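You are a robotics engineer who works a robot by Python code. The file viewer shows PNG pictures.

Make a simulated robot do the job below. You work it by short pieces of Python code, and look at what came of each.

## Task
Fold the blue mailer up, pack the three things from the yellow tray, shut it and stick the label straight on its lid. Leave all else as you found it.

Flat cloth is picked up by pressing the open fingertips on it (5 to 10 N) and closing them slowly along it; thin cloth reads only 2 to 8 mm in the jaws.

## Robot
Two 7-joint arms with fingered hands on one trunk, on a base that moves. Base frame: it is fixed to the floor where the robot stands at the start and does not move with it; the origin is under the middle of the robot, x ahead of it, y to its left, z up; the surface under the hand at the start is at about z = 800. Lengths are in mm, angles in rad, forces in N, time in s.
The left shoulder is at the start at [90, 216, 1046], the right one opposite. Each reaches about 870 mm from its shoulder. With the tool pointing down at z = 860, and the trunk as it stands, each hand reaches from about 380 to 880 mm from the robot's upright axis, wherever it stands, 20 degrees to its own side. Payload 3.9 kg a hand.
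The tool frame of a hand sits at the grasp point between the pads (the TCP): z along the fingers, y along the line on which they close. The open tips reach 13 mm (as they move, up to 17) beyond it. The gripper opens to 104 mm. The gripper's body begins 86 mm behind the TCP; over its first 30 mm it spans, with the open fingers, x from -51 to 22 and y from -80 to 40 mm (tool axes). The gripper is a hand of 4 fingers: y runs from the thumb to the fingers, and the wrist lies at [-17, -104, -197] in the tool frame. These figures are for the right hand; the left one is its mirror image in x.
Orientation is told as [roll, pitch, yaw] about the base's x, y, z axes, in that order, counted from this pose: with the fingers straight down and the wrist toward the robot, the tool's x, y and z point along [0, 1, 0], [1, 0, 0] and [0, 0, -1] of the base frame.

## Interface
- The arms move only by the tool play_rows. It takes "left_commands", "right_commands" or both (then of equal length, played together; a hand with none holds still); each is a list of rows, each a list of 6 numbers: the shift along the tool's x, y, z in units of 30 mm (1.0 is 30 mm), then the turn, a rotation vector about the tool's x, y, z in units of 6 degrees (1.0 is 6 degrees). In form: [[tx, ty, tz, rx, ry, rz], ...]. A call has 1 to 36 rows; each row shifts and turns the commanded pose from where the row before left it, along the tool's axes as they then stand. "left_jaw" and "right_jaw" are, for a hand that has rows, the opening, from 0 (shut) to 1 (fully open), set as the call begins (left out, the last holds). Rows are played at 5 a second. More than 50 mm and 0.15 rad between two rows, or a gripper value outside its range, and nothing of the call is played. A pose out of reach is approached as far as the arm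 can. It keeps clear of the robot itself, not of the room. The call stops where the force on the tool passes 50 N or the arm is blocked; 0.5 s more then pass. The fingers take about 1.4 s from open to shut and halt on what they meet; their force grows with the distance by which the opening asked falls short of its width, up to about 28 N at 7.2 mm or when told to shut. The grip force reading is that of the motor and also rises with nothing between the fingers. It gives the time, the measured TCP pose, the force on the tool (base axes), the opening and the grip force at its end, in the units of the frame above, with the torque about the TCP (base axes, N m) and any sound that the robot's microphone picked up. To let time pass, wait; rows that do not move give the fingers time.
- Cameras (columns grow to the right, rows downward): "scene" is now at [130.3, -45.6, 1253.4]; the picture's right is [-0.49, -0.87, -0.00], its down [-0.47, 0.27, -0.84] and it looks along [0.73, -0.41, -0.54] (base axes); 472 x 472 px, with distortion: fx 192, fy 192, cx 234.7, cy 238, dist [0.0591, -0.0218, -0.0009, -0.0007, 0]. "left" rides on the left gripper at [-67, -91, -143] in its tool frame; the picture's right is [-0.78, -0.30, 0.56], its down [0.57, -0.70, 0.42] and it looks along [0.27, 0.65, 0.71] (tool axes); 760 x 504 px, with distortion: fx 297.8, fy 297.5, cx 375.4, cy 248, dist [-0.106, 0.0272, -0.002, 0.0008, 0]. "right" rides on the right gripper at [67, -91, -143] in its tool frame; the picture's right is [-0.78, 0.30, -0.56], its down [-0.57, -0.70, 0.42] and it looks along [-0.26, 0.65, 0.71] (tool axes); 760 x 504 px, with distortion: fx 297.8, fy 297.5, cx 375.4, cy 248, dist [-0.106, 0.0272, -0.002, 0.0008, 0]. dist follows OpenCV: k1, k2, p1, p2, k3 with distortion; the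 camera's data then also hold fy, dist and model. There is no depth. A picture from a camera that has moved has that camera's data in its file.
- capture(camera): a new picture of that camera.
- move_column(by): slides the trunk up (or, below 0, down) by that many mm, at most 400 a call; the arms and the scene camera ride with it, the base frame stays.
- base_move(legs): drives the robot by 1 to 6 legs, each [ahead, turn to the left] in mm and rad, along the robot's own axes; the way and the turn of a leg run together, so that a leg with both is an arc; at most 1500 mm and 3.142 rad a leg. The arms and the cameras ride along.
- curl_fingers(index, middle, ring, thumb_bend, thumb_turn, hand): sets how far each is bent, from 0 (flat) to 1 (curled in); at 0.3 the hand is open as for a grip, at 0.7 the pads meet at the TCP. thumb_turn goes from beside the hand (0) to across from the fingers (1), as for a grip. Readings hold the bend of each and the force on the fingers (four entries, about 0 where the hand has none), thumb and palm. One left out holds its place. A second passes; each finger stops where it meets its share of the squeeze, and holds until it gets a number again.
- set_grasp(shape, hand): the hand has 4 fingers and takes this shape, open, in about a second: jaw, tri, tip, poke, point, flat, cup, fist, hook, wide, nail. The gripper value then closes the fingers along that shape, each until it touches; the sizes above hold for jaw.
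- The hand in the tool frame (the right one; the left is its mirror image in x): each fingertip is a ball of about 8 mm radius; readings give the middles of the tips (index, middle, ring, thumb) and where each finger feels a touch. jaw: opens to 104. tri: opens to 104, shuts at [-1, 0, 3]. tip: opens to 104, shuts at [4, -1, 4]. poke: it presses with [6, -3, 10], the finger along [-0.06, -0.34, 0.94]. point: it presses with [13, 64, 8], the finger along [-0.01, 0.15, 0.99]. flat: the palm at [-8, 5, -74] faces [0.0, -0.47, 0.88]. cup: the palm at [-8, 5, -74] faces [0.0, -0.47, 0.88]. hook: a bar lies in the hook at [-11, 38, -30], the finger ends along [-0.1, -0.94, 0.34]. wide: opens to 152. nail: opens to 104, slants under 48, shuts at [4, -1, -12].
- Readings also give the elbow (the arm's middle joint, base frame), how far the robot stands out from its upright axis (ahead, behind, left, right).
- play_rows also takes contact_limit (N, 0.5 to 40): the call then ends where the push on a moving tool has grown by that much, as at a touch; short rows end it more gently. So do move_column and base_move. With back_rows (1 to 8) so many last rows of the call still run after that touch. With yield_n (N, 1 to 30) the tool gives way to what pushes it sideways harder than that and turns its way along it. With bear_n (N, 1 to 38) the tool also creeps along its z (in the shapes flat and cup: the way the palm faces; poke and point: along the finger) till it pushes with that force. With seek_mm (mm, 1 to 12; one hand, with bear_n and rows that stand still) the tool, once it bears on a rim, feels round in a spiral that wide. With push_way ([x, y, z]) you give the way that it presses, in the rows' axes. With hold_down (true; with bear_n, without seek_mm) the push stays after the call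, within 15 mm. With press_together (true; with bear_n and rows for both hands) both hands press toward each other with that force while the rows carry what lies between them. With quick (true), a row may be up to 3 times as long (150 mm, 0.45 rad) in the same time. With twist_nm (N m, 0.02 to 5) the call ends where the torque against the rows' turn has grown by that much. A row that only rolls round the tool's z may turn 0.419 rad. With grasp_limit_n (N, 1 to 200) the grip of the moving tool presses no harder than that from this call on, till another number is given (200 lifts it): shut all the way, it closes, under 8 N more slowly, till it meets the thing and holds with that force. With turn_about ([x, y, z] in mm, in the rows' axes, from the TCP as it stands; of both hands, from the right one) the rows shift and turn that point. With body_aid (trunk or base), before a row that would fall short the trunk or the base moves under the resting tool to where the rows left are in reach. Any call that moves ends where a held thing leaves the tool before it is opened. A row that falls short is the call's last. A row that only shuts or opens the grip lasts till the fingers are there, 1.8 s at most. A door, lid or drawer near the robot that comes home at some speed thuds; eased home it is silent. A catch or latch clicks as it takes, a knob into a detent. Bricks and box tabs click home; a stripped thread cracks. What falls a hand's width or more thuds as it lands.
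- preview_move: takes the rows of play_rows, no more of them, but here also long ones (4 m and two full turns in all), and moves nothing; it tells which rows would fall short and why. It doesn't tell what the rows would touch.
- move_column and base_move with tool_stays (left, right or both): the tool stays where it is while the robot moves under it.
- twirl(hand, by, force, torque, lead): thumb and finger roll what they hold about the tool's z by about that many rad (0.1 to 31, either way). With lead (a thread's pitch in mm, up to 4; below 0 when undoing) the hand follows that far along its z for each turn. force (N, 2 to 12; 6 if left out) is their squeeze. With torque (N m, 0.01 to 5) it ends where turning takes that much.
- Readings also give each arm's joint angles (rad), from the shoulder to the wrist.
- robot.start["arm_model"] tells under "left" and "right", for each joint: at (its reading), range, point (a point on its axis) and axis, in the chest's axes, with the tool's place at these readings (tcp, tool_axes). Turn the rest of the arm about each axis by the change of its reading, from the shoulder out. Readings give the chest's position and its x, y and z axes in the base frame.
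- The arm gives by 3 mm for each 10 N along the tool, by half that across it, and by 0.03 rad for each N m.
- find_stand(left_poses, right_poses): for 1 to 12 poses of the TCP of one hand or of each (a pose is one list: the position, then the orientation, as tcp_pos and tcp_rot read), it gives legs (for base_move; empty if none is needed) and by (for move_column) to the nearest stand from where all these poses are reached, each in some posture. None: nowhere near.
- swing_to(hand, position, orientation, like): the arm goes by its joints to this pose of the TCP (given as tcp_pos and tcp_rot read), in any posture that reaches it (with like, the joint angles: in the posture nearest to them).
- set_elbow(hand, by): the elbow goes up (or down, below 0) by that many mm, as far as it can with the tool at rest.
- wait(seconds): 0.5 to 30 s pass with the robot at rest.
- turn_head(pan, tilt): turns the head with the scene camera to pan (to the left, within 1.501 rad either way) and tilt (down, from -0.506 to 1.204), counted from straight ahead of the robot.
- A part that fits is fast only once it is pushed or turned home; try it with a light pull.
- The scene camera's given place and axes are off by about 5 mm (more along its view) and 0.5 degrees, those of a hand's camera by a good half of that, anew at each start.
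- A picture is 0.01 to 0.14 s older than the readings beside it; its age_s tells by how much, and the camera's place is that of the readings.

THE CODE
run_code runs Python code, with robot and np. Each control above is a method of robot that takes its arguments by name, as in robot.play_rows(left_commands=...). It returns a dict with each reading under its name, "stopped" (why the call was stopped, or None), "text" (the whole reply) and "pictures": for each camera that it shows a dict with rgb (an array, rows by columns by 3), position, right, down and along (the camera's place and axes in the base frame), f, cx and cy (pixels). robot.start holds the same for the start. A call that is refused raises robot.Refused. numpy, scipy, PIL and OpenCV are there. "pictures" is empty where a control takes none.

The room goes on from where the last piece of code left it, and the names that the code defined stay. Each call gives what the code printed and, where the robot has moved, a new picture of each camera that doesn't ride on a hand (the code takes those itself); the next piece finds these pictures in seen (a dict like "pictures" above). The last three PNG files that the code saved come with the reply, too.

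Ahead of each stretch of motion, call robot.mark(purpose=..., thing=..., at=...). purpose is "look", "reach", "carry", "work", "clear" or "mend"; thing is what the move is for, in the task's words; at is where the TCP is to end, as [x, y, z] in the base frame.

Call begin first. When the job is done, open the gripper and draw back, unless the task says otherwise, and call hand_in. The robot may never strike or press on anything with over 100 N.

Request:
begin()

```text
The code runs in /workdir/runs/start0.
time_s: 0.0
left_tcp_pos: [601.4, -81.0, 977.7]
left_tcp_rot: [0.0, 0.001, -0.001]
left_wrist_force: [0.0, -0.5, -1.2]
left_moment: [0.01, -0.01, -0.01]
left_grip_width: 103.9
left_finger_force: 0.2
left_shape: jaw
left_bend: [0.3, 0.3, 0.3, 0.3, 0.98]
left_finger forces: [0.0, 0.1, 0.0, 0.0, 0.1, 0.0]
left_fingertips: [[-12.1, 58.8, 3.2], [10.8, 59.8, 3.8], [35.1, 60.3, 0.0], [-0.3, -59.7, 0.5]]
left_joint angles: [1.773, 0.593, -1.182, 1.297, -1.916, 1.48, -2.065]
left_elbow: [363.7, 250.5, 1128.5]
right_tcp_pos: [357.8, -490.1, 983.9]
right_tcp_rot: [0.0, 0.0, -0.001]
right_wrist_force: [0.1, 0.1, 0.7]
right_moment: [-0.01, -0.03, -0.02]
right_grip_width: 103.8
right_finger_force: 0.0
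right_shape: jaw
right_bend: [0.3, 0.3, 0.3, 0.3, 0.98]
right_finger forces: [0.1, 0.0, 0.1, 0.0, 0.0, 0.1]
right_fingertips: [[12.7, 58.5, 3.3], [-10.7, 59.2, 3.8], [-35.1, 59.1, -0.1], [0.4, -59.7, 0.9]]
right_joint angles: [-0.428, 1.127, 1.127, 2.269, 1.517, -1.705, 0.223]
right_elbow: [-0.1, -491.9, 932.3]
trunk travel left (down, up): [-475.0, 465.0]
robot x, y, heading: [-1.2, 1.6, 0.0]
stands out: [678.0, 235.0, 318.0, 553.0]
chest position: [-0.6, 0.7, 1022.3]
chest axes: [[1.0, 0.0, -0.0001], [0.0, 1.0, 0.0002], [0.0001, -0.0002, 1.0]]
head pan, tilt: [-0.515, 0.574]
at 0 s; pictures: scene
```

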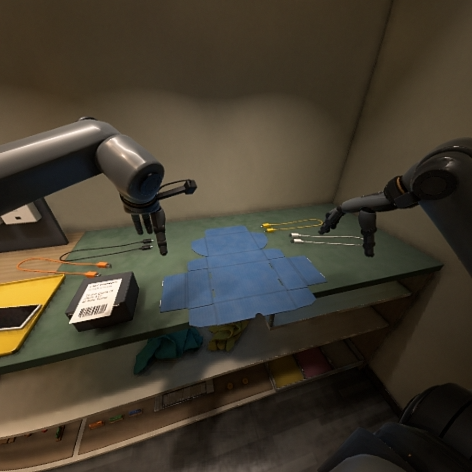

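```python
from PIL import Image
import cv2, json
print(robot.start.keys())
print(robot.start['text'])
print(robot.start['arm_model'])
def save(p,name,scale=1,crop=None):
    im=Image.fromarray(np.asarray(p['rgb']).astype(np.uint8))
    if crop: im=im.crop(crop)
    if scale!=1: im=im.resize((int(im.width*scale),int(im.height*scale)),Image.LANCZOS)
    im.save(name)
P={}
for c in ['scene','left','right']:
    r=robot.capture(camera=c)
    P[c]=r['pictures'][c]
    print({k:v for k,v in P[c].items() if k!='rgb'})
save(P['scene'],'s.png',3)
save(P['left'],'l.png',2)
save(P['right'],'r.png',2)
```

```text
dict_keys(['stopped', 'text', 'time_s', 'left_tcp_pos', 'left_tcp_rot', 'left_wrist_force', 'left_moment', 'left_grip_width', 'left_finger_force', 'left_shape', 'left_bend', 'left_finger forces', 'left_fingertips', 'left_joint angles', 'left_elbow', 'right_tcp_pos', 'right_tcp_rot', 'right_wrist_force', 'right_moment', 'right_grip_width', 'right_finger_force', 'right_shape', 'right_bend', 'right_finger forces', 'right_fingertips', 'right_joint angles', 'right_elbow', 'trunk travel left (down, up)', 'robot x, y, heading', 'stands out', 'chest position', 'chest axes', 'head pan, tilt', 'pictures', 'arm_model'])
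time_s: 0.0
left_tcp_pos: [601.4, -81.0, 977.7]
left_tcp_rot: [0.0, 0.001, -0.001]
left_wrist_force: [0.0, -0.5, -1.2]
left_moment: [0.01, -0.01, -0.01]
left_grip_width: 103.9
left_finger_force: 0.2
left_shape: jaw
left_bend: [0.3, 0.3, 0.3, 0.3, 0.98]
left_finger forces: [0.0, 0.1, 0.0, 0.0, 0.1, 0.0]
left_fingertips: [[-12.1, 58.8, 3.2], [10.8, 59.8, 3.8], [35.1, 60.3, 0.0], [-0.3, -59.7, 0.5]]
left_joint angles: [1.773, 0.593, -1.182, 1.297, -1.916, 1.48, -2.065]
left_elbow: [363.7, 250.5, 1128.5]
right_tcp_pos: [357.8, -490.1, 983.9]
right_tcp_rot: [0.0, 0.0, -0.001]
right_wrist_force: [0.1, 0.1, 0.7]
right_moment: [-0.01, -0.03, -0.02]
right_grip_width: 103.8
right_finger_force: 0.0
right_shape: jaw
right_bend: [0.3, 0.3, 0.3, 0.3, 0.98]
right_finger forces: [0.1, 0.0, 0.1, 0.0, 0.0, 0.1]
right_fingertips: [[12.7, 58.5, 3.3], [-10.7, 59.2, 3.8], [-35.1, 59.1, -0.1], [0.4, -59.7, 0.9]]
right_joint angles: [-0.428, 1.127, 1.127, 2.269, 1.517, -1.705, 0.223]
right_elbow: [-0.1, -491.9, 932.3]
trunk travel left (down, up): [-475.0, 465.0]
robot x, y, heading: [-1.2, 1.6, 0.0]
stands out: [678.0, 235.0, 318.0, 553.0]
chest position: [-0.6, 0.7, 1022.3]
chest axes: [[1.0, 0.0, -0.0001], [0.0, 1.0, 0.0002], [0.0001, -0.0002, 1.0]]
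head pan, tilt: [-0.515, 0.574]
{'left': {'at': [1.77343, 0.59271, -1.18194, 1.29643, -1.91637, 1.47969, -2.0656], 'range': [[-1.15192, 2.96706], [-0.40143, 2.56563], [-2.56563, 2.56563], [0.03491, 2.51327], [-2.86234, 2.86234], [-2.00713, 2.00713], [-3.00197, 3.00197]], 'point': [[69.9, 153.7, 0.1], [90.0, 215.9, 23.6], [171.3, 234.9, 47.0], [366.7, 250.2, 105.9], [439.2, 168.8, 135.6], [496.2, -63.6, 152.1], [529.3, -63.6, 108.2]], 'axis': [[0.0, -0.9554, -0.2954], [-0.2014, -0.2893, 0.9358], [-0.9378, -0.2188, -0.2695], [0.2936, -0.0856, -0.9521], [-0.4323, 0.8764, -0.2121], [0.7028, 0.4749, 0.5298], [-0.602, 0.0, 0.7985]], 'slides': [False, False, False, False, False, False, False], 'tcp': [600.7, -80.4, -44.4], 'tool_axes': [[0.0, 1.0, 0.0], [1.0, 0.0, 0.0002], [0.0002, 0.0, -1.0]]}, 'right': {'at': [-0.4283, 1.12748, 1.12696, 2.26945, 1.51721, -1.70519, 0.2227], 'range': [[-1.15192, 2.96706], [-0.40143, 2.56563], [-2.56563, 2.56563], [0.03491, 2.51327], [-2.86234, 2.86234], [-2.00713, 2.00713], [-3.00197, 3.00197]], 'point': [[69.9, -153.4, 0.1], [61.3, -222.3, 1.9], [37.0, -299.1, -30.2], [-0.1, -492.0, -87.7], [81.7, -497.1, -9.7], [252.7, -506.3, 158.1], [285.8, -506.3, 114.1]], 'axis': [[0.0, -0.9553, 0.2957], [-0.9097, 0.1228, 0.3966], [-0.281, -0.8854, -0.3704], [-0.6904, -0.0816, 0.7188], [0.6912, 0.219, 0.6887], [0.1764, -0.9753, 0.1331], [0.6019, -0.0001, -0.7986]], 'slides': [False, False, False, False, False, False, False], 'tcp': [357.2, -489.6, -38.5], 'tool_axes': [[0.0, 1.0, -0.0001], [1.0, 0.0, 0.0001], [0.0001, -0.0001, -1.0]]}}
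{'position': array([ 130.3,  -45.6, 1253.4]), 'right': array([-4.929e-01, -8.701e-01, -1.000e-04]), 'down': array([-0.4728,  0.2679, -0.8395]), 'along': array([ 0.7304, -0.4137, -0.5434]), 'f': 192.0, 'cx': 234.7, 'cy': 238.0, 'fy': 192.0, 'dist': array([ 0.0591, -0.0218, -0.0009, -0.0007,  0.    ]), 'model': 'radial', 'age_s': 0.021}
{'position': array([ 509.4, -147. , 1118.3]), 'right': array([-0.2969, -0.7741, -0.5592]), 'down': array([-0.7013,  0.5742, -0.4224]), 'along': array([ 0.6481,  0.2668, -0.7133]), 'f': 297.8, 'cx': 375.4, 'cy': 248.0, 'fy': 297.5, 'dist': array([-0.106 ,  0.0272, -0.002 ,  0.0008,  0.    ]), 'model': 'radial', 'age_s': 0.038}
{'position': array([ 265.4, -423.6, 1125.2]), 'right': array([ 0.2952, -0.776 ,  0.5574]), 'down': array([-0.7018, -0.572 , -0.4247]), 'along': array([ 0.6484, -0.2657, -0.7135]), 'f': 297.8, 'cx': 375.4, 'cy': 248.0, 'fy': 297.5, 'dist': array([-0.106 ,  0.0272, -0.002 ,  0.0008,  0.    ]), 'model': 'radial', 'age_s': 0.023}
at 0 s; pictures: s.png, l.png, r.png
```

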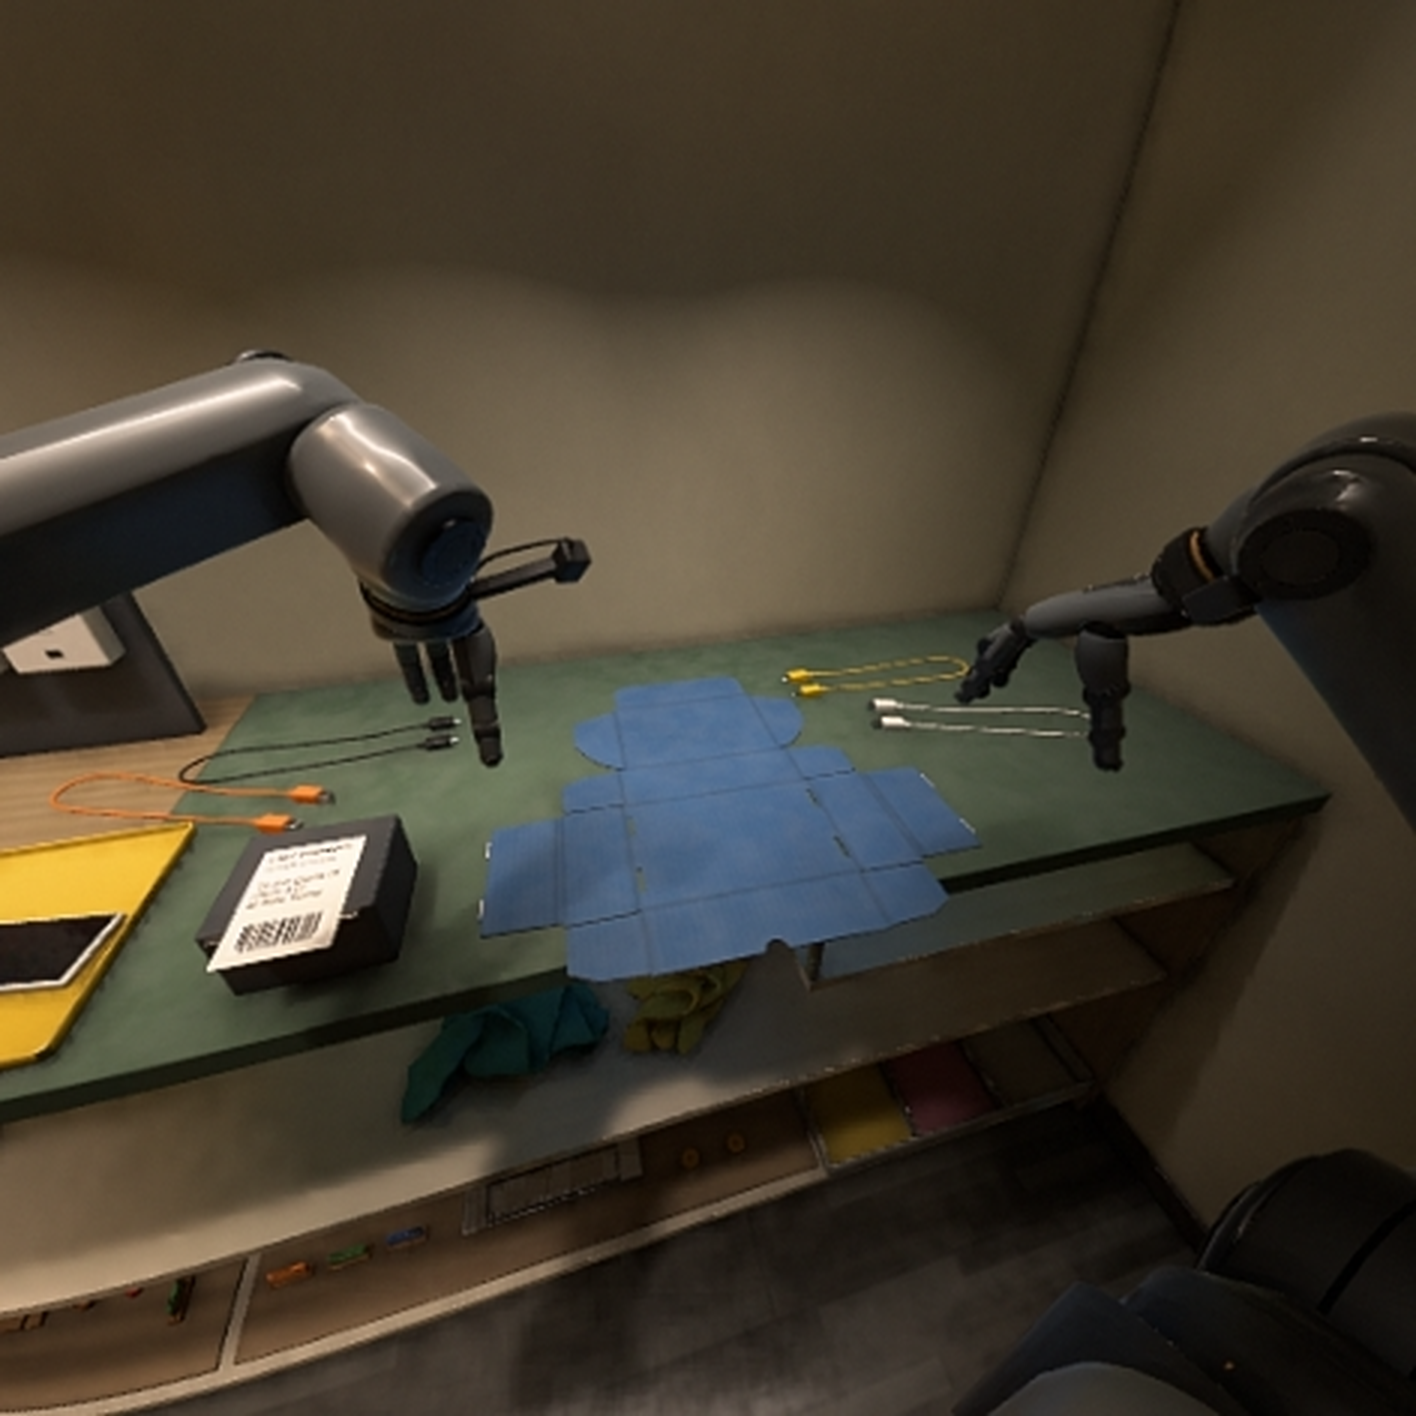

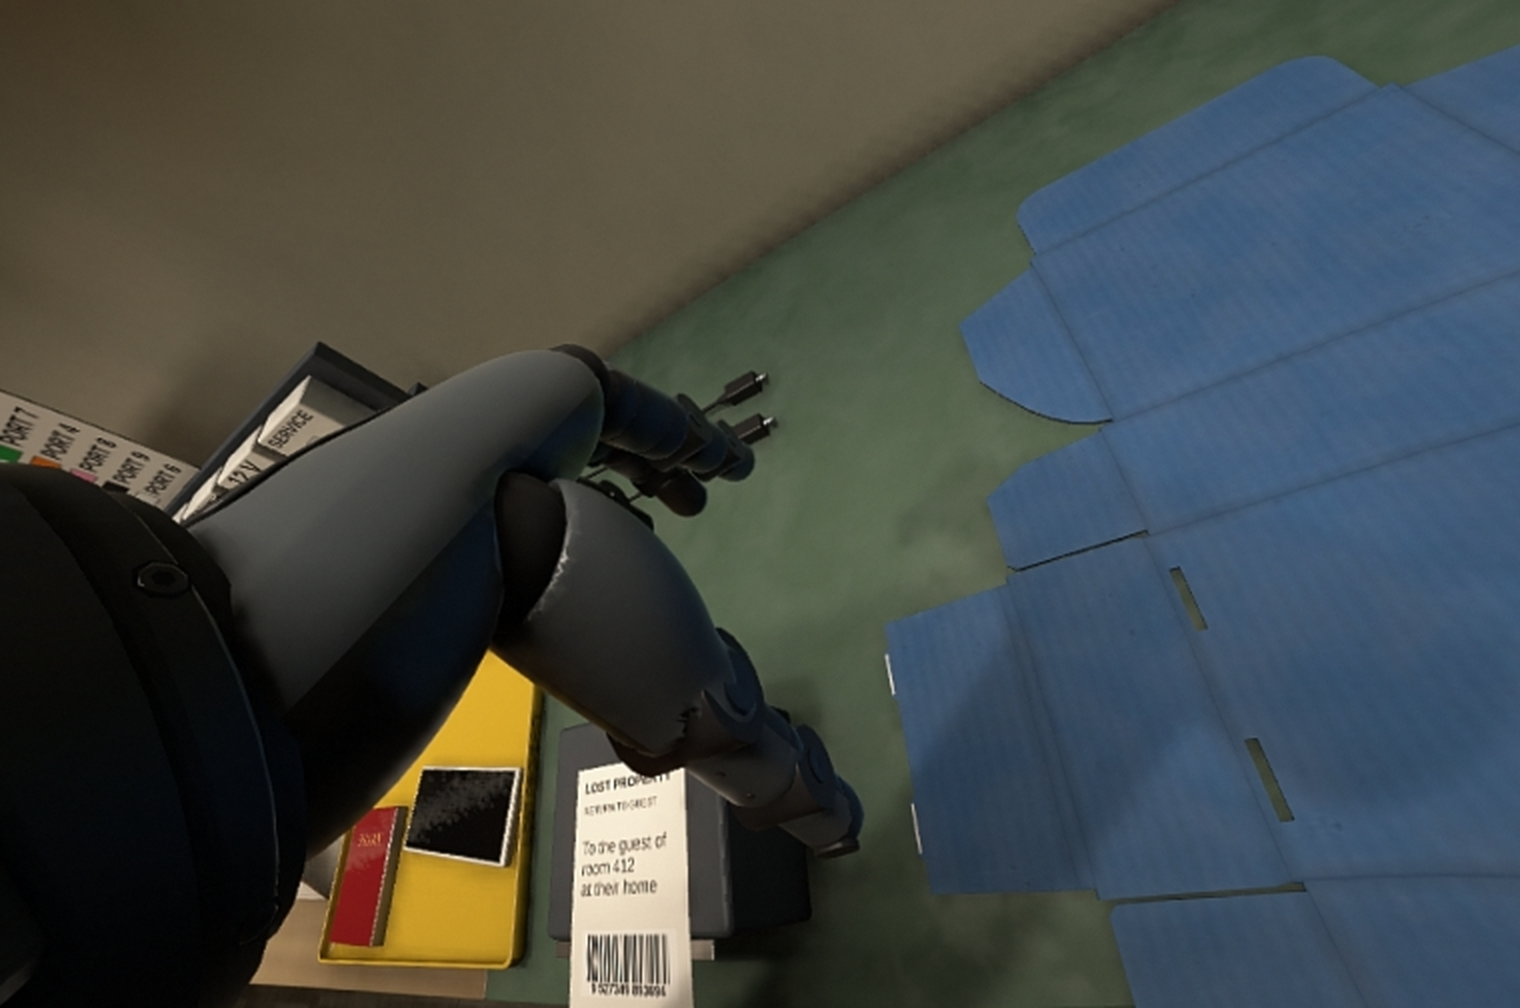

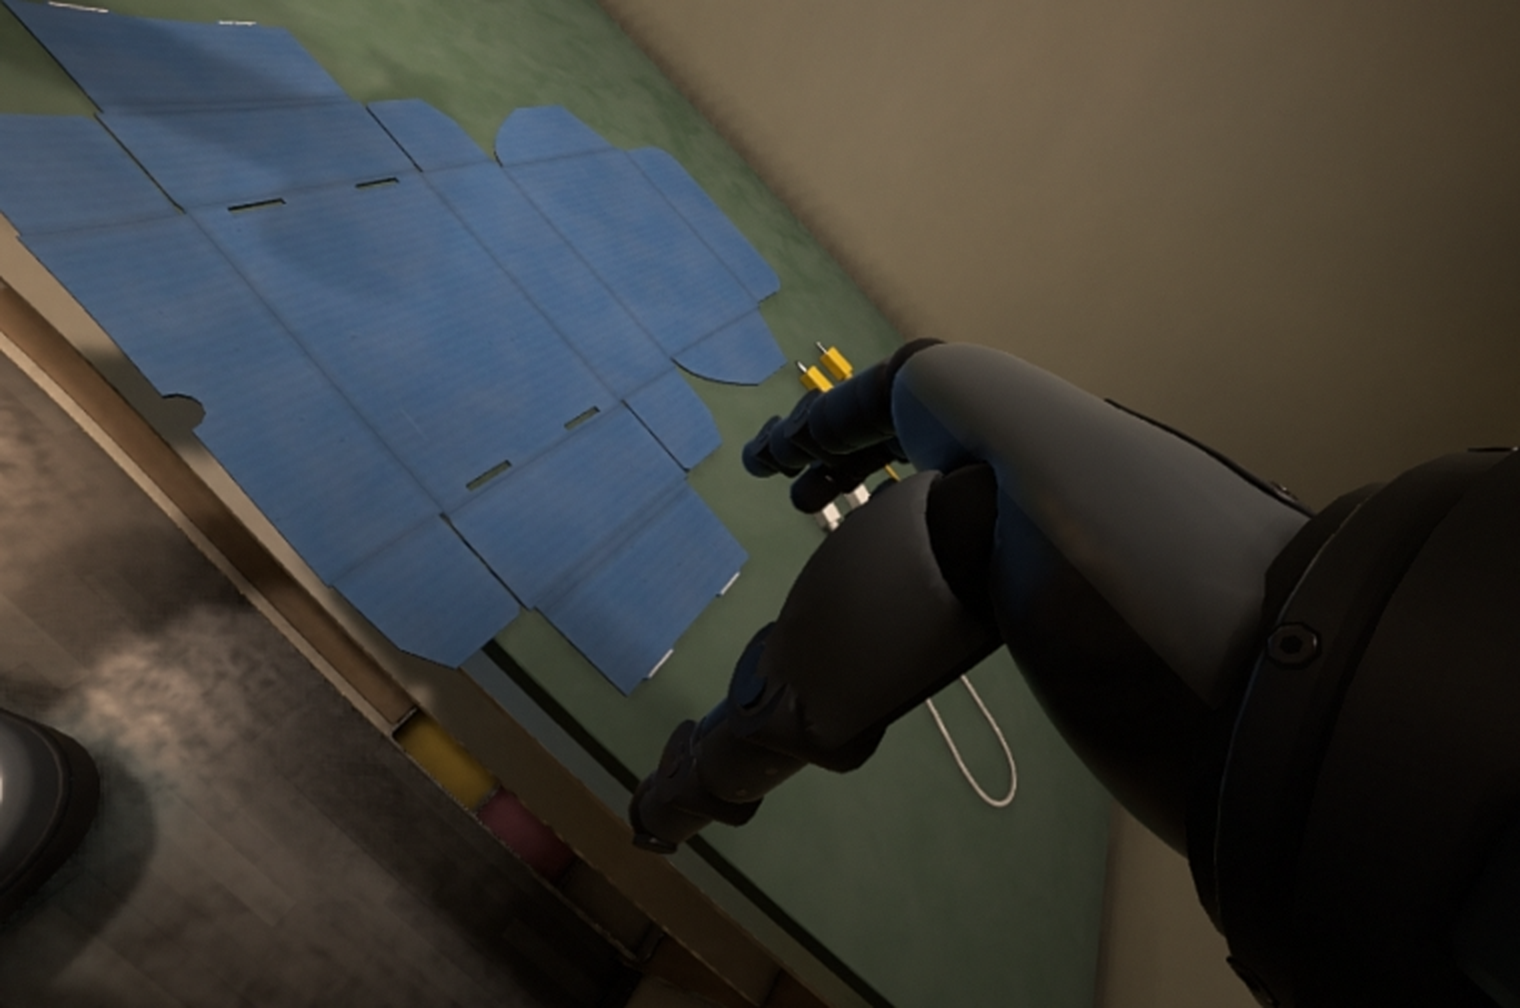

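```python
from PIL import ImageDraw
def Kof(p): return np.array([[p['f'],0,p['cx']],[0,p.get('fy',p['f']),p['cy']],[0,0,1.]])
def Rof(p):
    R=np.array([p['right'],p['down'],p['along']],float)
    u,s,vt=np.linalg.svd(R); return u@vt
def proj(p,X):
    X=np.asarray(X,float).reshape(-1,3)
    c=(X-np.array(p['position']))@Rof(p).T
    z=c[:,2]
    x=c[:,0]/np.maximum(z,1e-3); y=c[:,1]/np.maximum(z,1e-3)
    k1,k2,p1,p2,k3=p['dist']; r2=x*x+y*y
    d=1+k1*r2+k2*r2*r2+k3*r2**3
    xd=x*d+2*p1*x*y+p2*(r2+2*x*x); yd=y*d+p1*(r2+2*y*y)+2*p2*x*y
    uv=np.stack([p['f']*xd+p['cx'],p.get('fy',p['f'])*yd+p['cy']],1)
    uv[(z<1)|(r2>3.2)]=-1e4
    return uv
def ray(p,u,v):
    n=cv2.undistortPointsIter(np.array([[[u,v]]],float),Kof(p),np.array(p['dist'],float),None,None,(cv2.TERM_CRITERIA_COUNT|cv2.TERM_CRITERIA_EPS,100,1e-9))[0,0]
    d=Rof(p).T@np.array([n[0],n[1],1.]); return np.array(p['position'],float),d/np.linalg.norm(d)
def hit(p,u,v,z=800):
    o,d=ray(p,u,v); return o+d*(z-o[2])/d[2]
def tri(*obs):
    A=np.zeros((3,3));b=np.zeros(3);rs=[]
    for p,u,v in obs:
        o,d=ray(p,u,v); M=np.eye(3)-np.outer(d,d);A+=M;b+=M@o;rs.append((o,M))
    X=np.linalg.solve(A,b); return X,[round(float(np.linalg.norm(M@(X-o))),1) for o,M in rs]
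def ortho(p,x0,x1,y0,y1,z=800,s=2,name=None,grid=50,gain=1.0):
    H=int((x1-x0)*s);W=int((y1-y0)*s)
    xx=x1-(np.arange(H)+.5)/s; yy=y1-(np.arange(W)+.5)/s
    X,Y=np.meshgrid(xx,yy,indexing='ij')
    uv=proj(p,np.stack([X.ravel(),Y.ravel(),np.full(X.size,z)],1)).astype(np.float32)
    im=cv2.remap(np.asarray(p['rgb']).astype(np.uint8),uv[:,0].reshape(H,W),uv[:,1].reshape(H,W),cv2.INTER_CUBIC)
    im=Image.fromarray(np.clip(im*gain,0,255).astype(np.uint8)); d=ImageDraw.Draw(im)
    if grid:
        for x in range(int(np.ceil(x0/grid)*grid),int(x1),grid):
            for y in range(int(np.ceil(y0/grid)*grid),int(y1),grid):
                a,b=(y1-y)*s,(x1-x)*s
                d.line([a-4,b,a+4,b],fill=(255,0,0));d.line([a,b-4,a,b+4],fill=(255,0,0))
            d.text((2,(x1-x)*s-5),str(x),fill=(255,255,0))
        for y in range(int(np.ceil(y0/grid)*grid),int(y1),grid): d.text(((y1-y)*s-10,2),str(y),fill=(255,255,0))
    if name: im.save(name)
    return im
ortho(P['scene'],300,1000,-750,350,s=1.4,name='s.png',gain=1.3)
ortho(P['left'],300,1000,-650,150,s=1.8,name='l.png',gain=1.3)
ortho(P['right'],300,1000,-650,150,s=1.8,name='r.png',gain=1.3)
```

```text
at 0 s; pictures: s.png, l.png, r.png
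```

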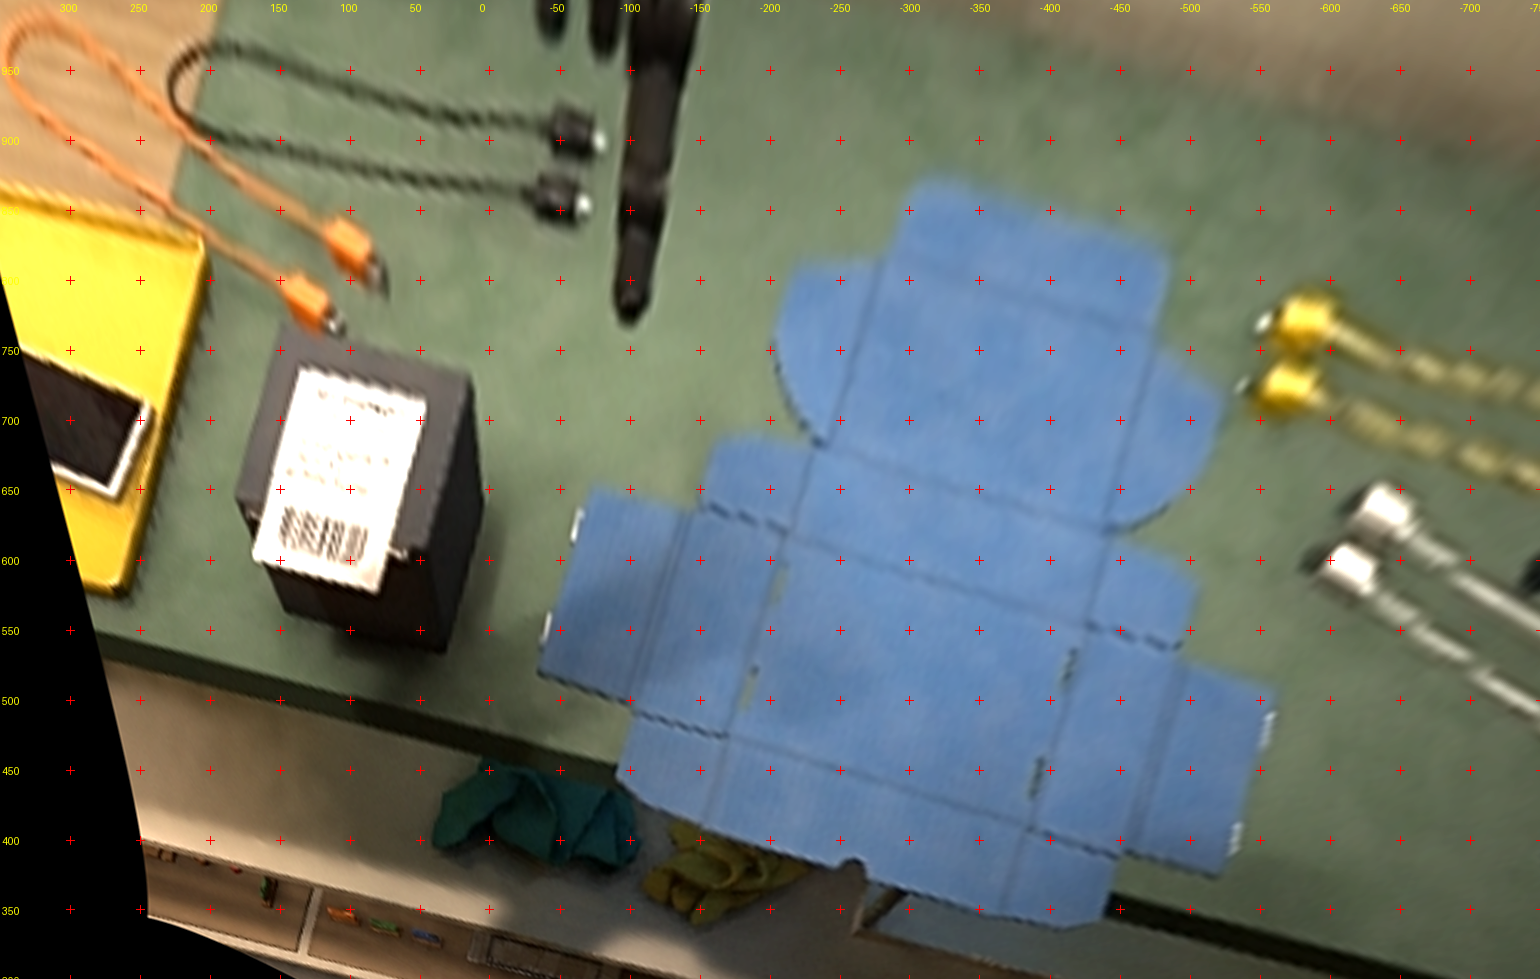

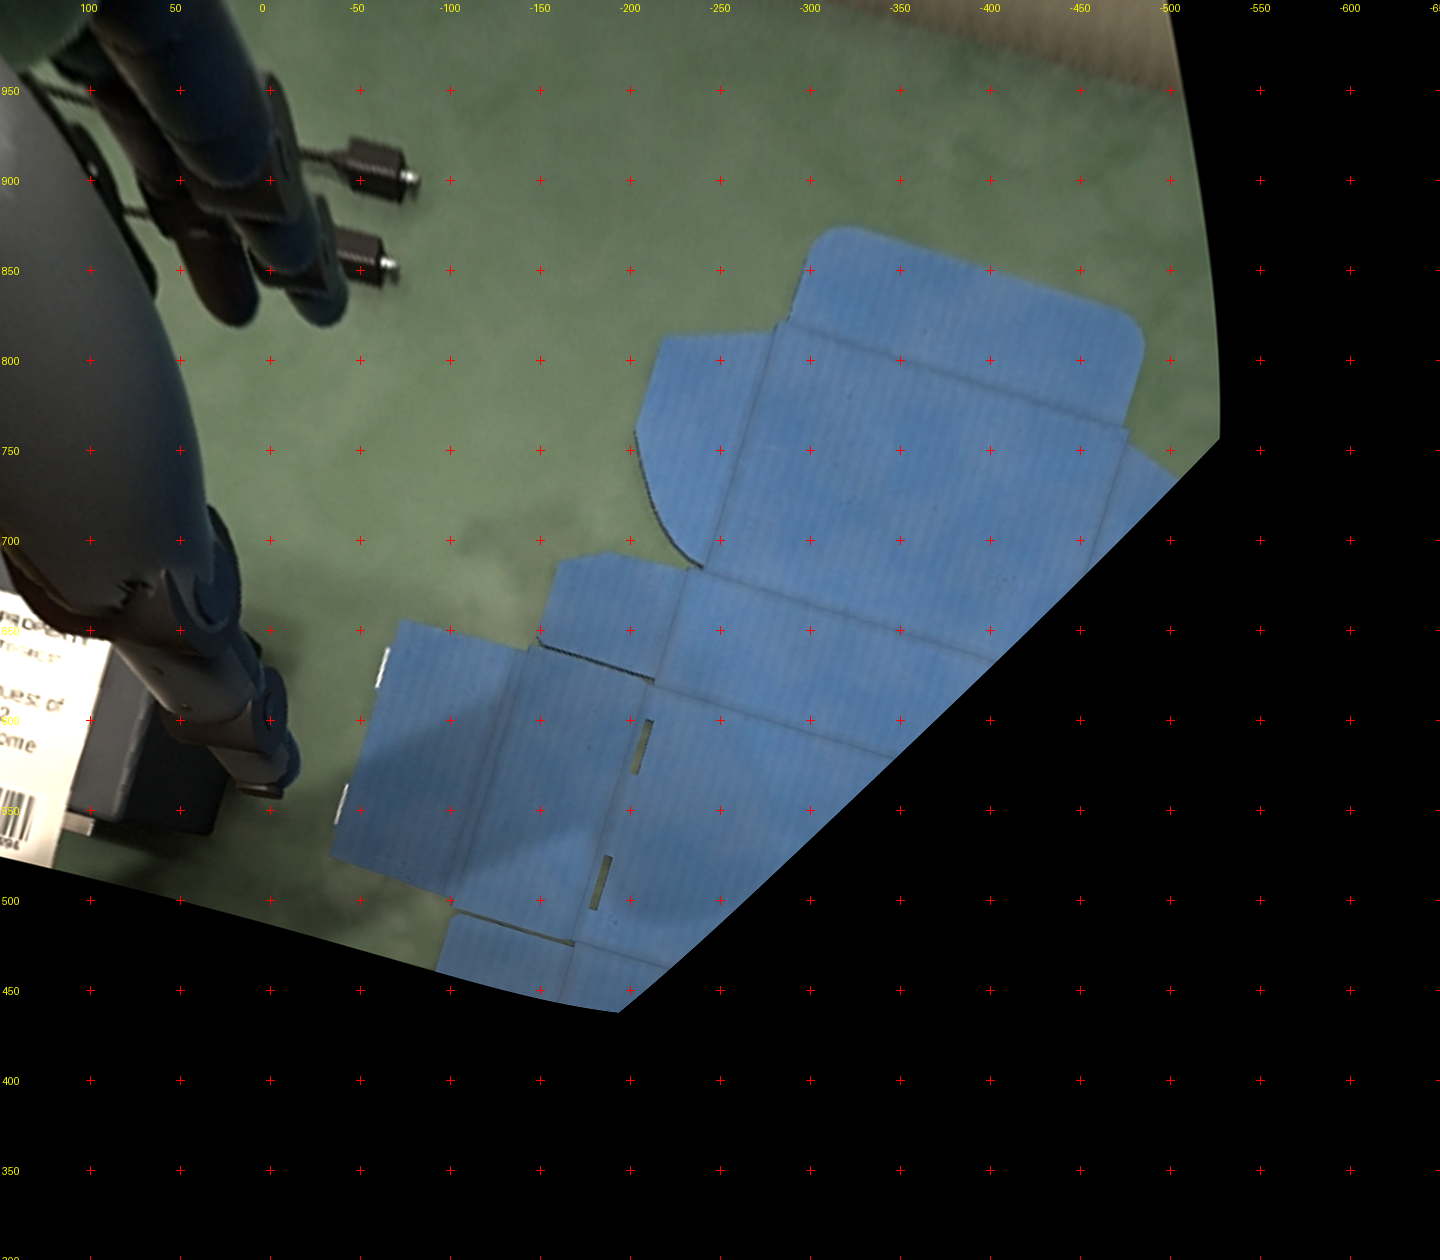

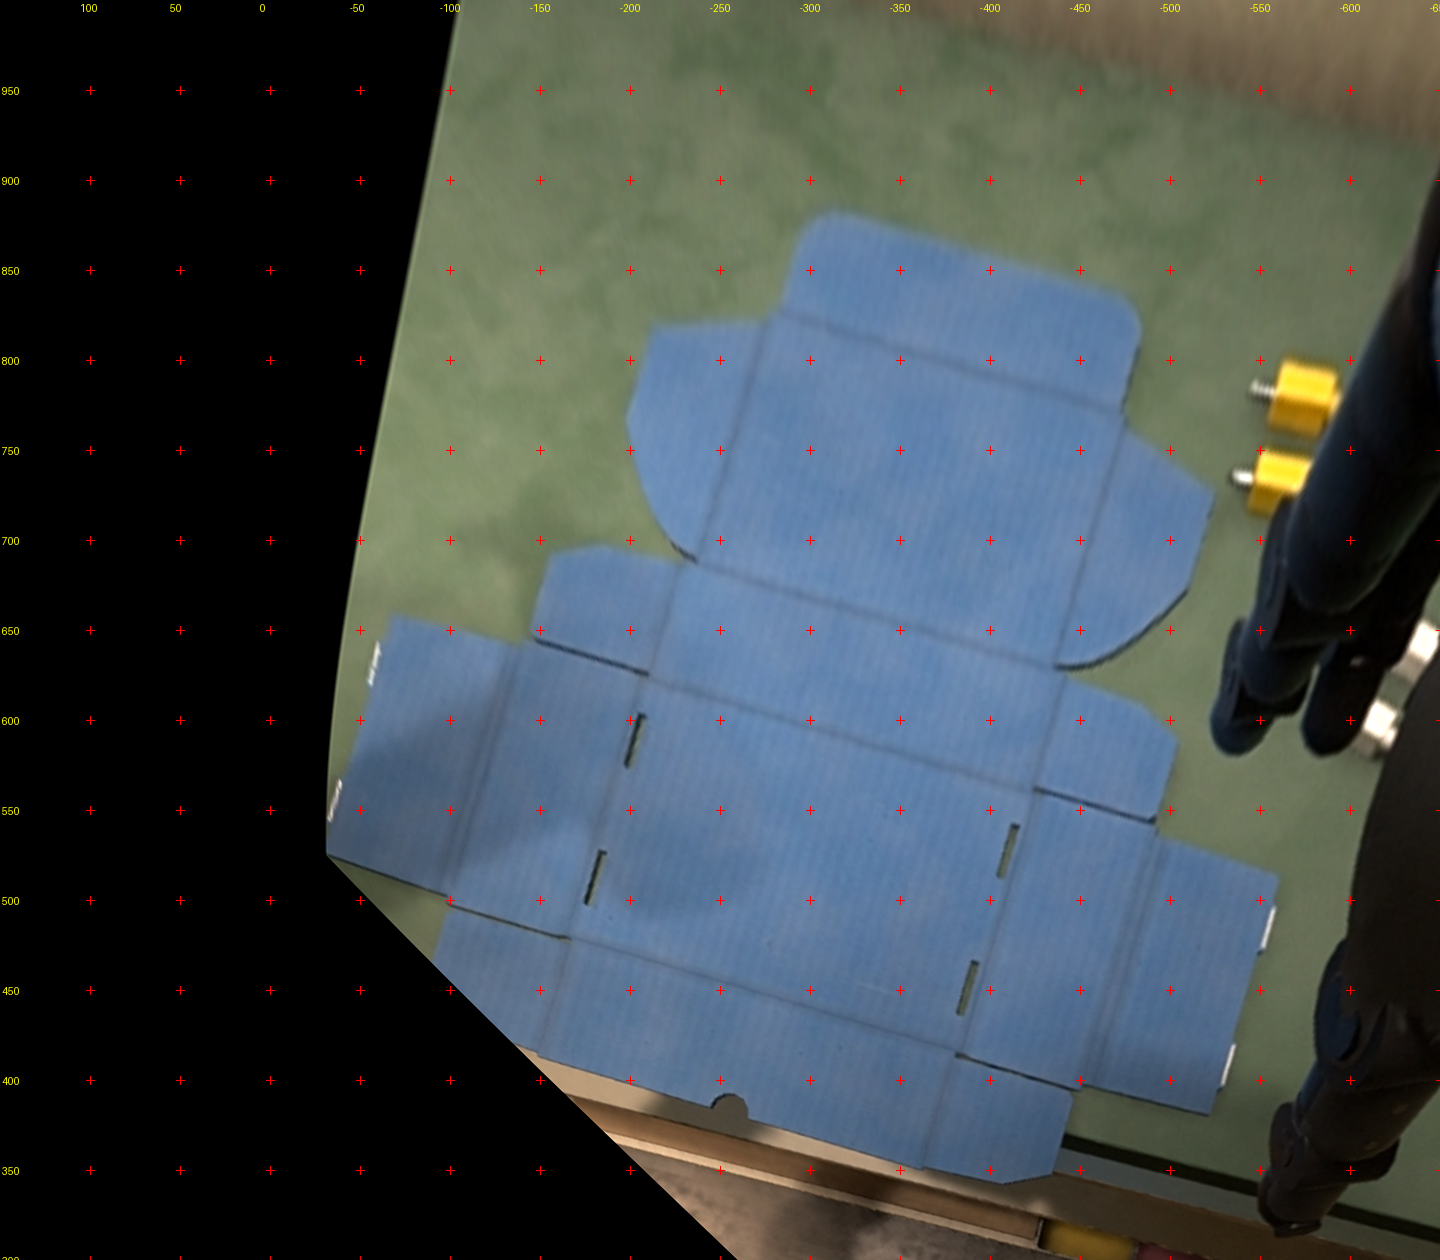

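```python
def orthoF(p,O,th,u0,u1,v0,v1,z=800,s=2,name=None,grid=25,gain=1.0,lab=50):
    eu=np.array([np.cos(th),np.sin(th)]);ev=np.array([-np.sin(th),np.cos(th)])
    H=int((u1-u0)*s);W=int((v1-v0)*s)
    uu=u1-(np.arange(H)+.5)/s; vv=v1-(np.arange(W)+.5)/s
    U,V=np.meshgrid(uu,vv,indexing='ij')
    XY=np.array(O[:2])+U.reshape(-1,1)*eu+V.reshape(-1,1)*ev
    uv=proj(p,np.c_[XY,np.full(len(XY),z)]).astype(np.float32)
    im=cv2.remap(np.asarray(p['rgb']).astype(np.uint8),uv[:,0].reshape(H,W),uv[:,1].reshape(H,W),cv2.INTER_CUBIC)
    im=Image.fromarray(np.clip(im*gain,0,255).astype(np.uint8)); d=ImageDraw.Draw(im)
    if grid:
        for x in range(int(np.ceil(u0/grid)*grid),int(u1),grid):
            for y in range(int(np.ceil(v0/grid)*grid),int(v1),grid):
                a,b=(v1-y)*s,(u1-x)*s
                d.line([a-3,b,a+3,b],fill=(255,0,0));d.line([a,b-3,a,b+3],fill=(255,0,0))
            d.text((2,(u1-x)*s-5),str(x),fill=(255,255,0))
        for y in range(int(np.ceil(v0/grid)*grid),int(v1),grid): d.text(((v1-y)*s-10,2),str(y),fill=(255,255,0))
    if name: im.save(name)
    return im
O=np.array([518,-297.]);th=np.radians(-16.4)
orthoF(P['left'],O,th,-160,370,-280,280,s=2.5,name='l.png',gain=1.3)
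orthoF(P['right'],O,th,-160,370,-280,280,s=2.5,name='r.png',gain=1.3)
# triangulate slots
L,R=P['left'],P['right']
for a,b in [((1176,568),(397,179)),((1204,628),(357,186)),((1251,739),(284,201)),((1287,821),(229,208)),((887,625),(289,29)),((1390,84),(759,302)),((1112,421),(500,166))]:
    print(tri((L,a[0]/2-.25,a[1]/2-.25),(R,b[0]/2-.25,b[1]/2-.25)))
```

```text
(array([ 597.67238482, -210.56651746,  805.5862576 ]), [0.0, 0.0])
(array([ 569.14723186, -202.22314363,  805.78713716]), [0.1, 0.1])
(array([ 524.11818722, -188.03545046,  803.55204312]), [0.3, 0.3])
(array([ 494.97918188, -178.71206802,  804.93859773]), [0.2, 0.2])
(array([652.89802322, -75.87463903, 805.4464162 ]), [0.9, 0.9])
(array([ 756.80884939, -471.1710425 ,  807.85489013]), [2.4, 2.4])
(array([ 681.37457532, -238.79720031,  804.58879155]), [0.1, 0.1])
at 0 s; pictures: l.png, r.png
```

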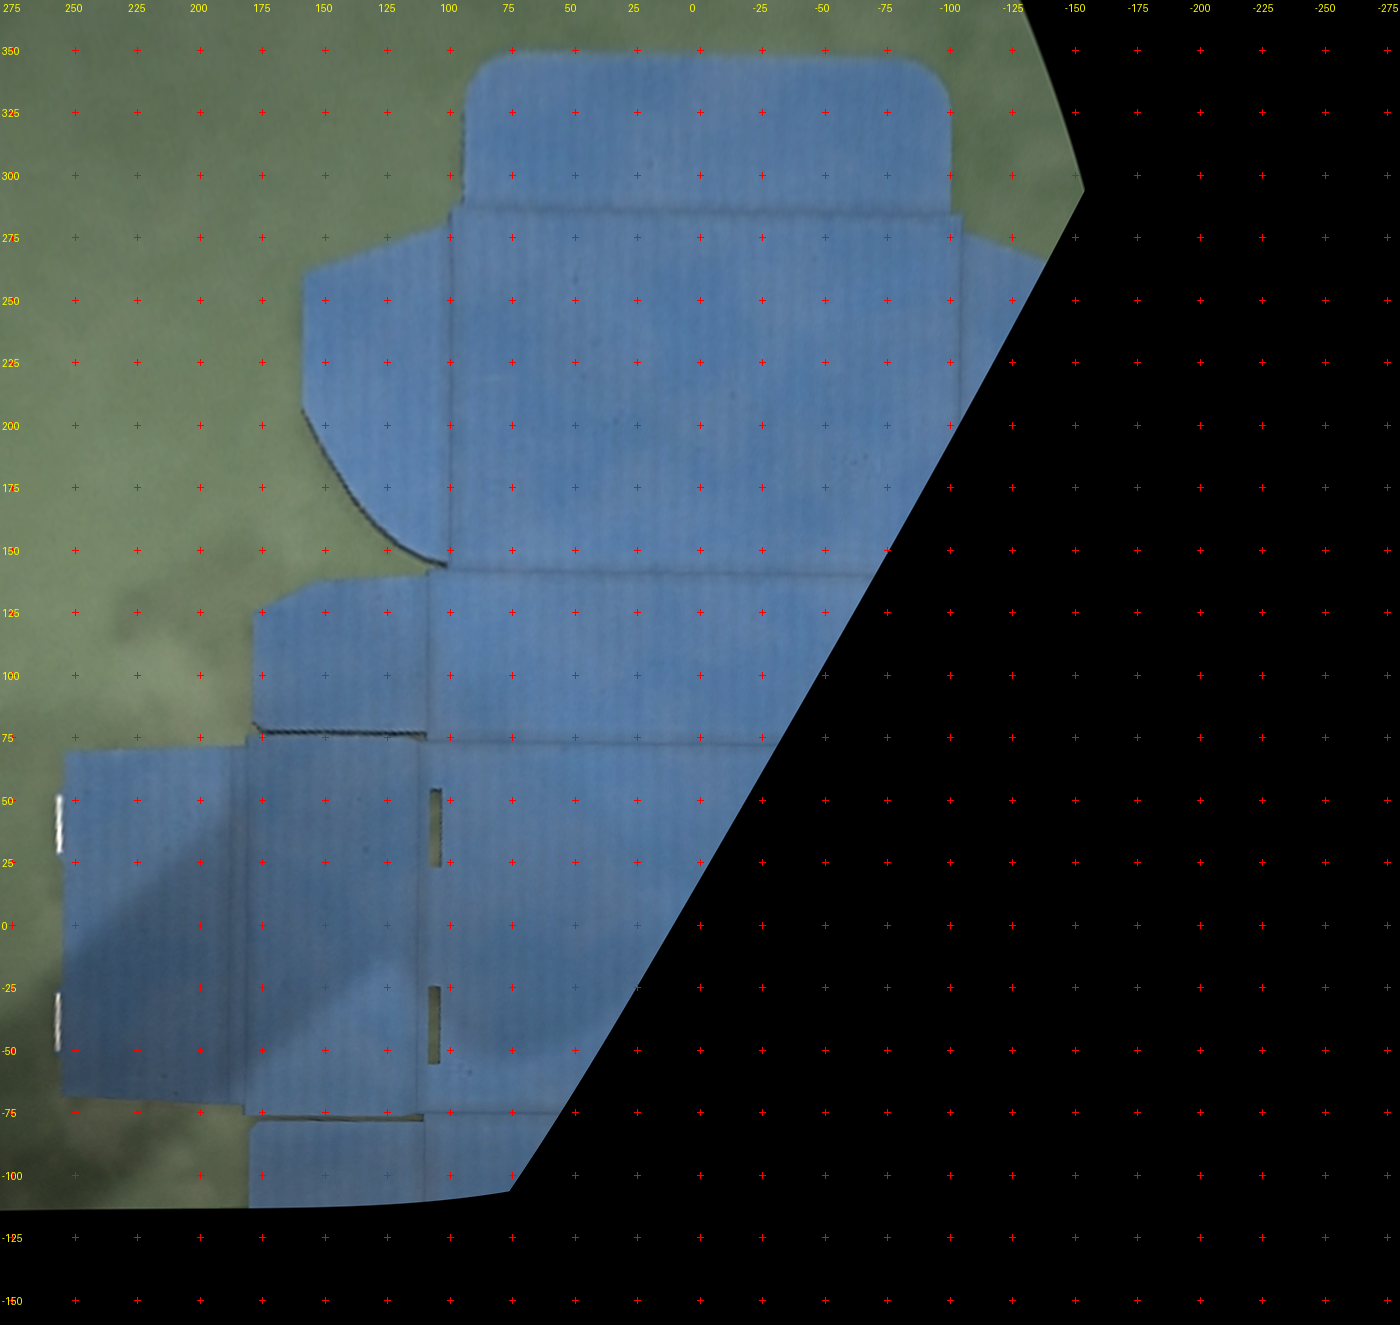

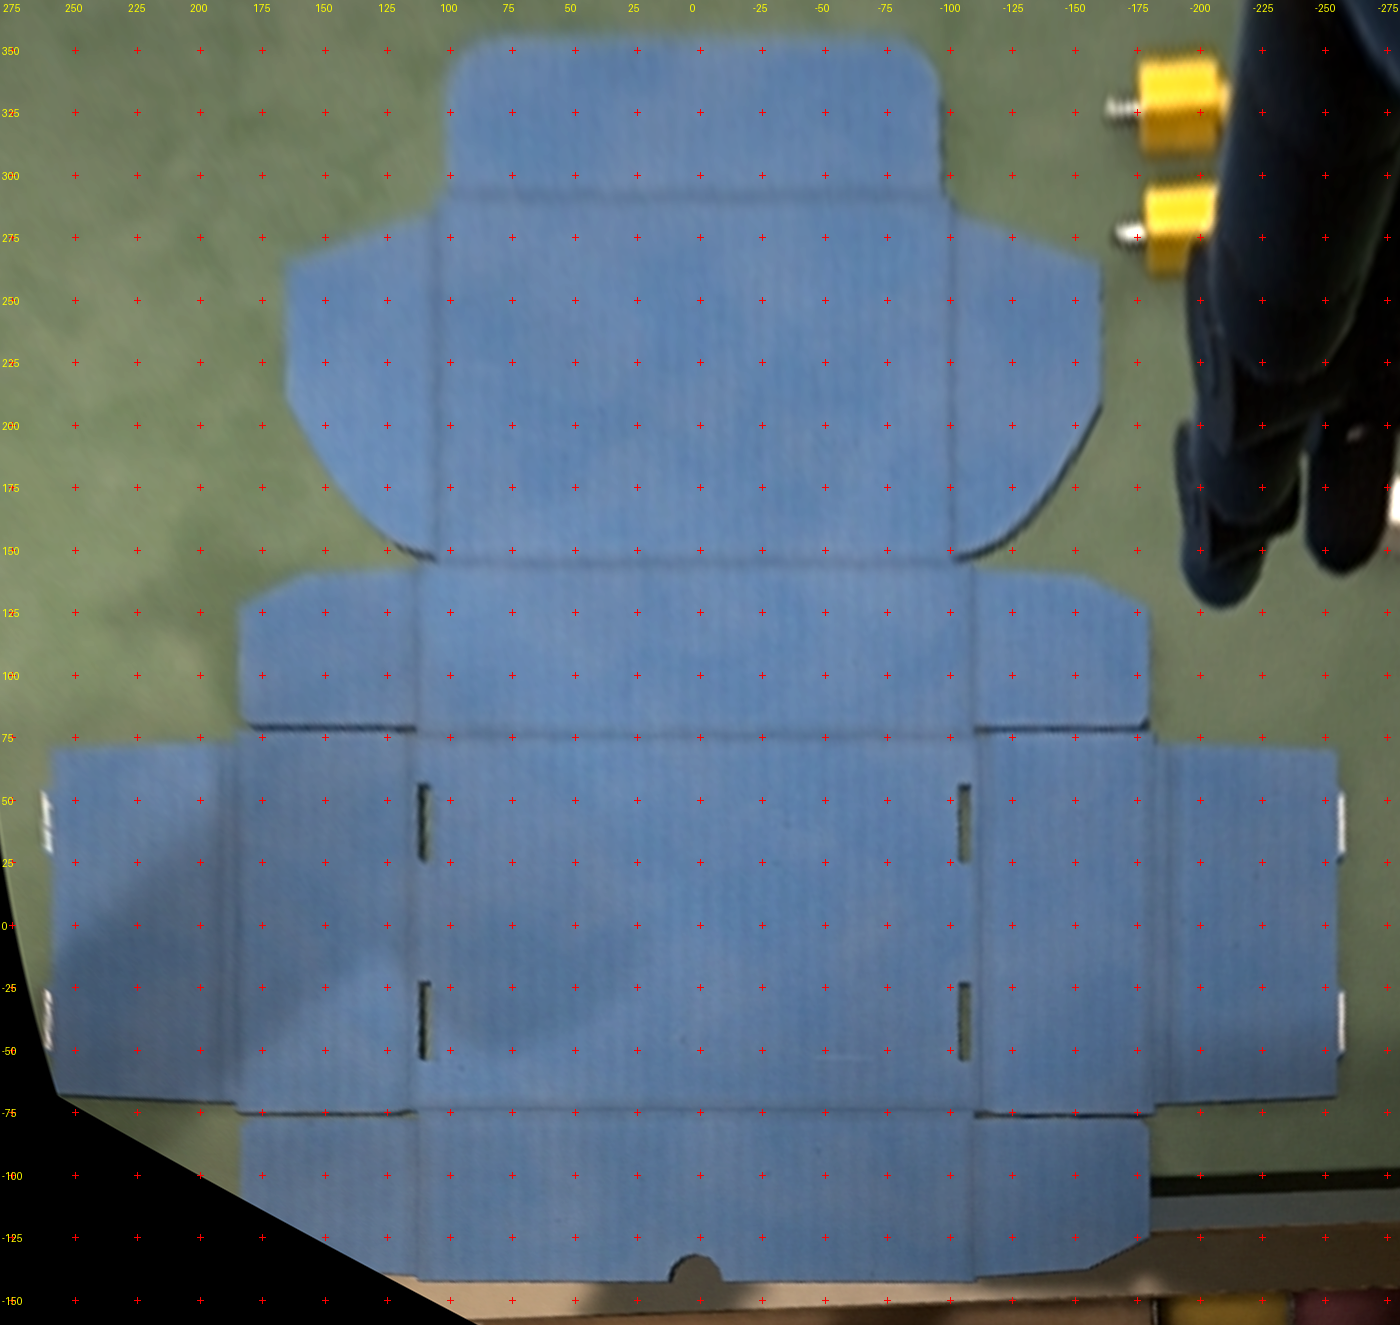

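```python
S=P['scene']
for nm,(u,v) in dict(tabR=(1328,797),wallcorner=(1000,610),tabfront=(950,880),tabL=(0,1100),backL=(255,697)).items():
    X=hit(S,u/3-.33,v/3-.33,802); d=X[:2]-O
    print(nm,X.round(),round(d@[np.cos(th),np.sin(th)]),round(d@[-np.sin(th),np.cos(th)]))
a=Image.fromarray(np.clip(P['right']['rgb']*2.5,0,255).astype(np.uint8)).crop((300,160,520,440)).resize((880,1120),Image.LANCZOS)
b=Image.fromarray(np.clip(P['scene']['rgb']*2.5,0,255).astype(np.uint8)).crop((305,140,425,270)).resize((960,1040),Image.LANCZOS)
im=Image.new('RGB',(1840,1120));im.paste(a,(0,0));im.paste(b,(880,0));im.save('r.png')
print([m for m in dir(robot) if not m.startswith('_')])
```

```text
tabR [ 233. -925.  802.] -96 -683
wallcorner [  781. -1081.   802.] 474 -678
tabfront [ 355. -452.  802.] -112 -195
tabL [549. 281. 802.] -134 563
backL [1105.  163.  802.] 433 607
['Refused', 'start']
at 0 s; pictures: r.png
```

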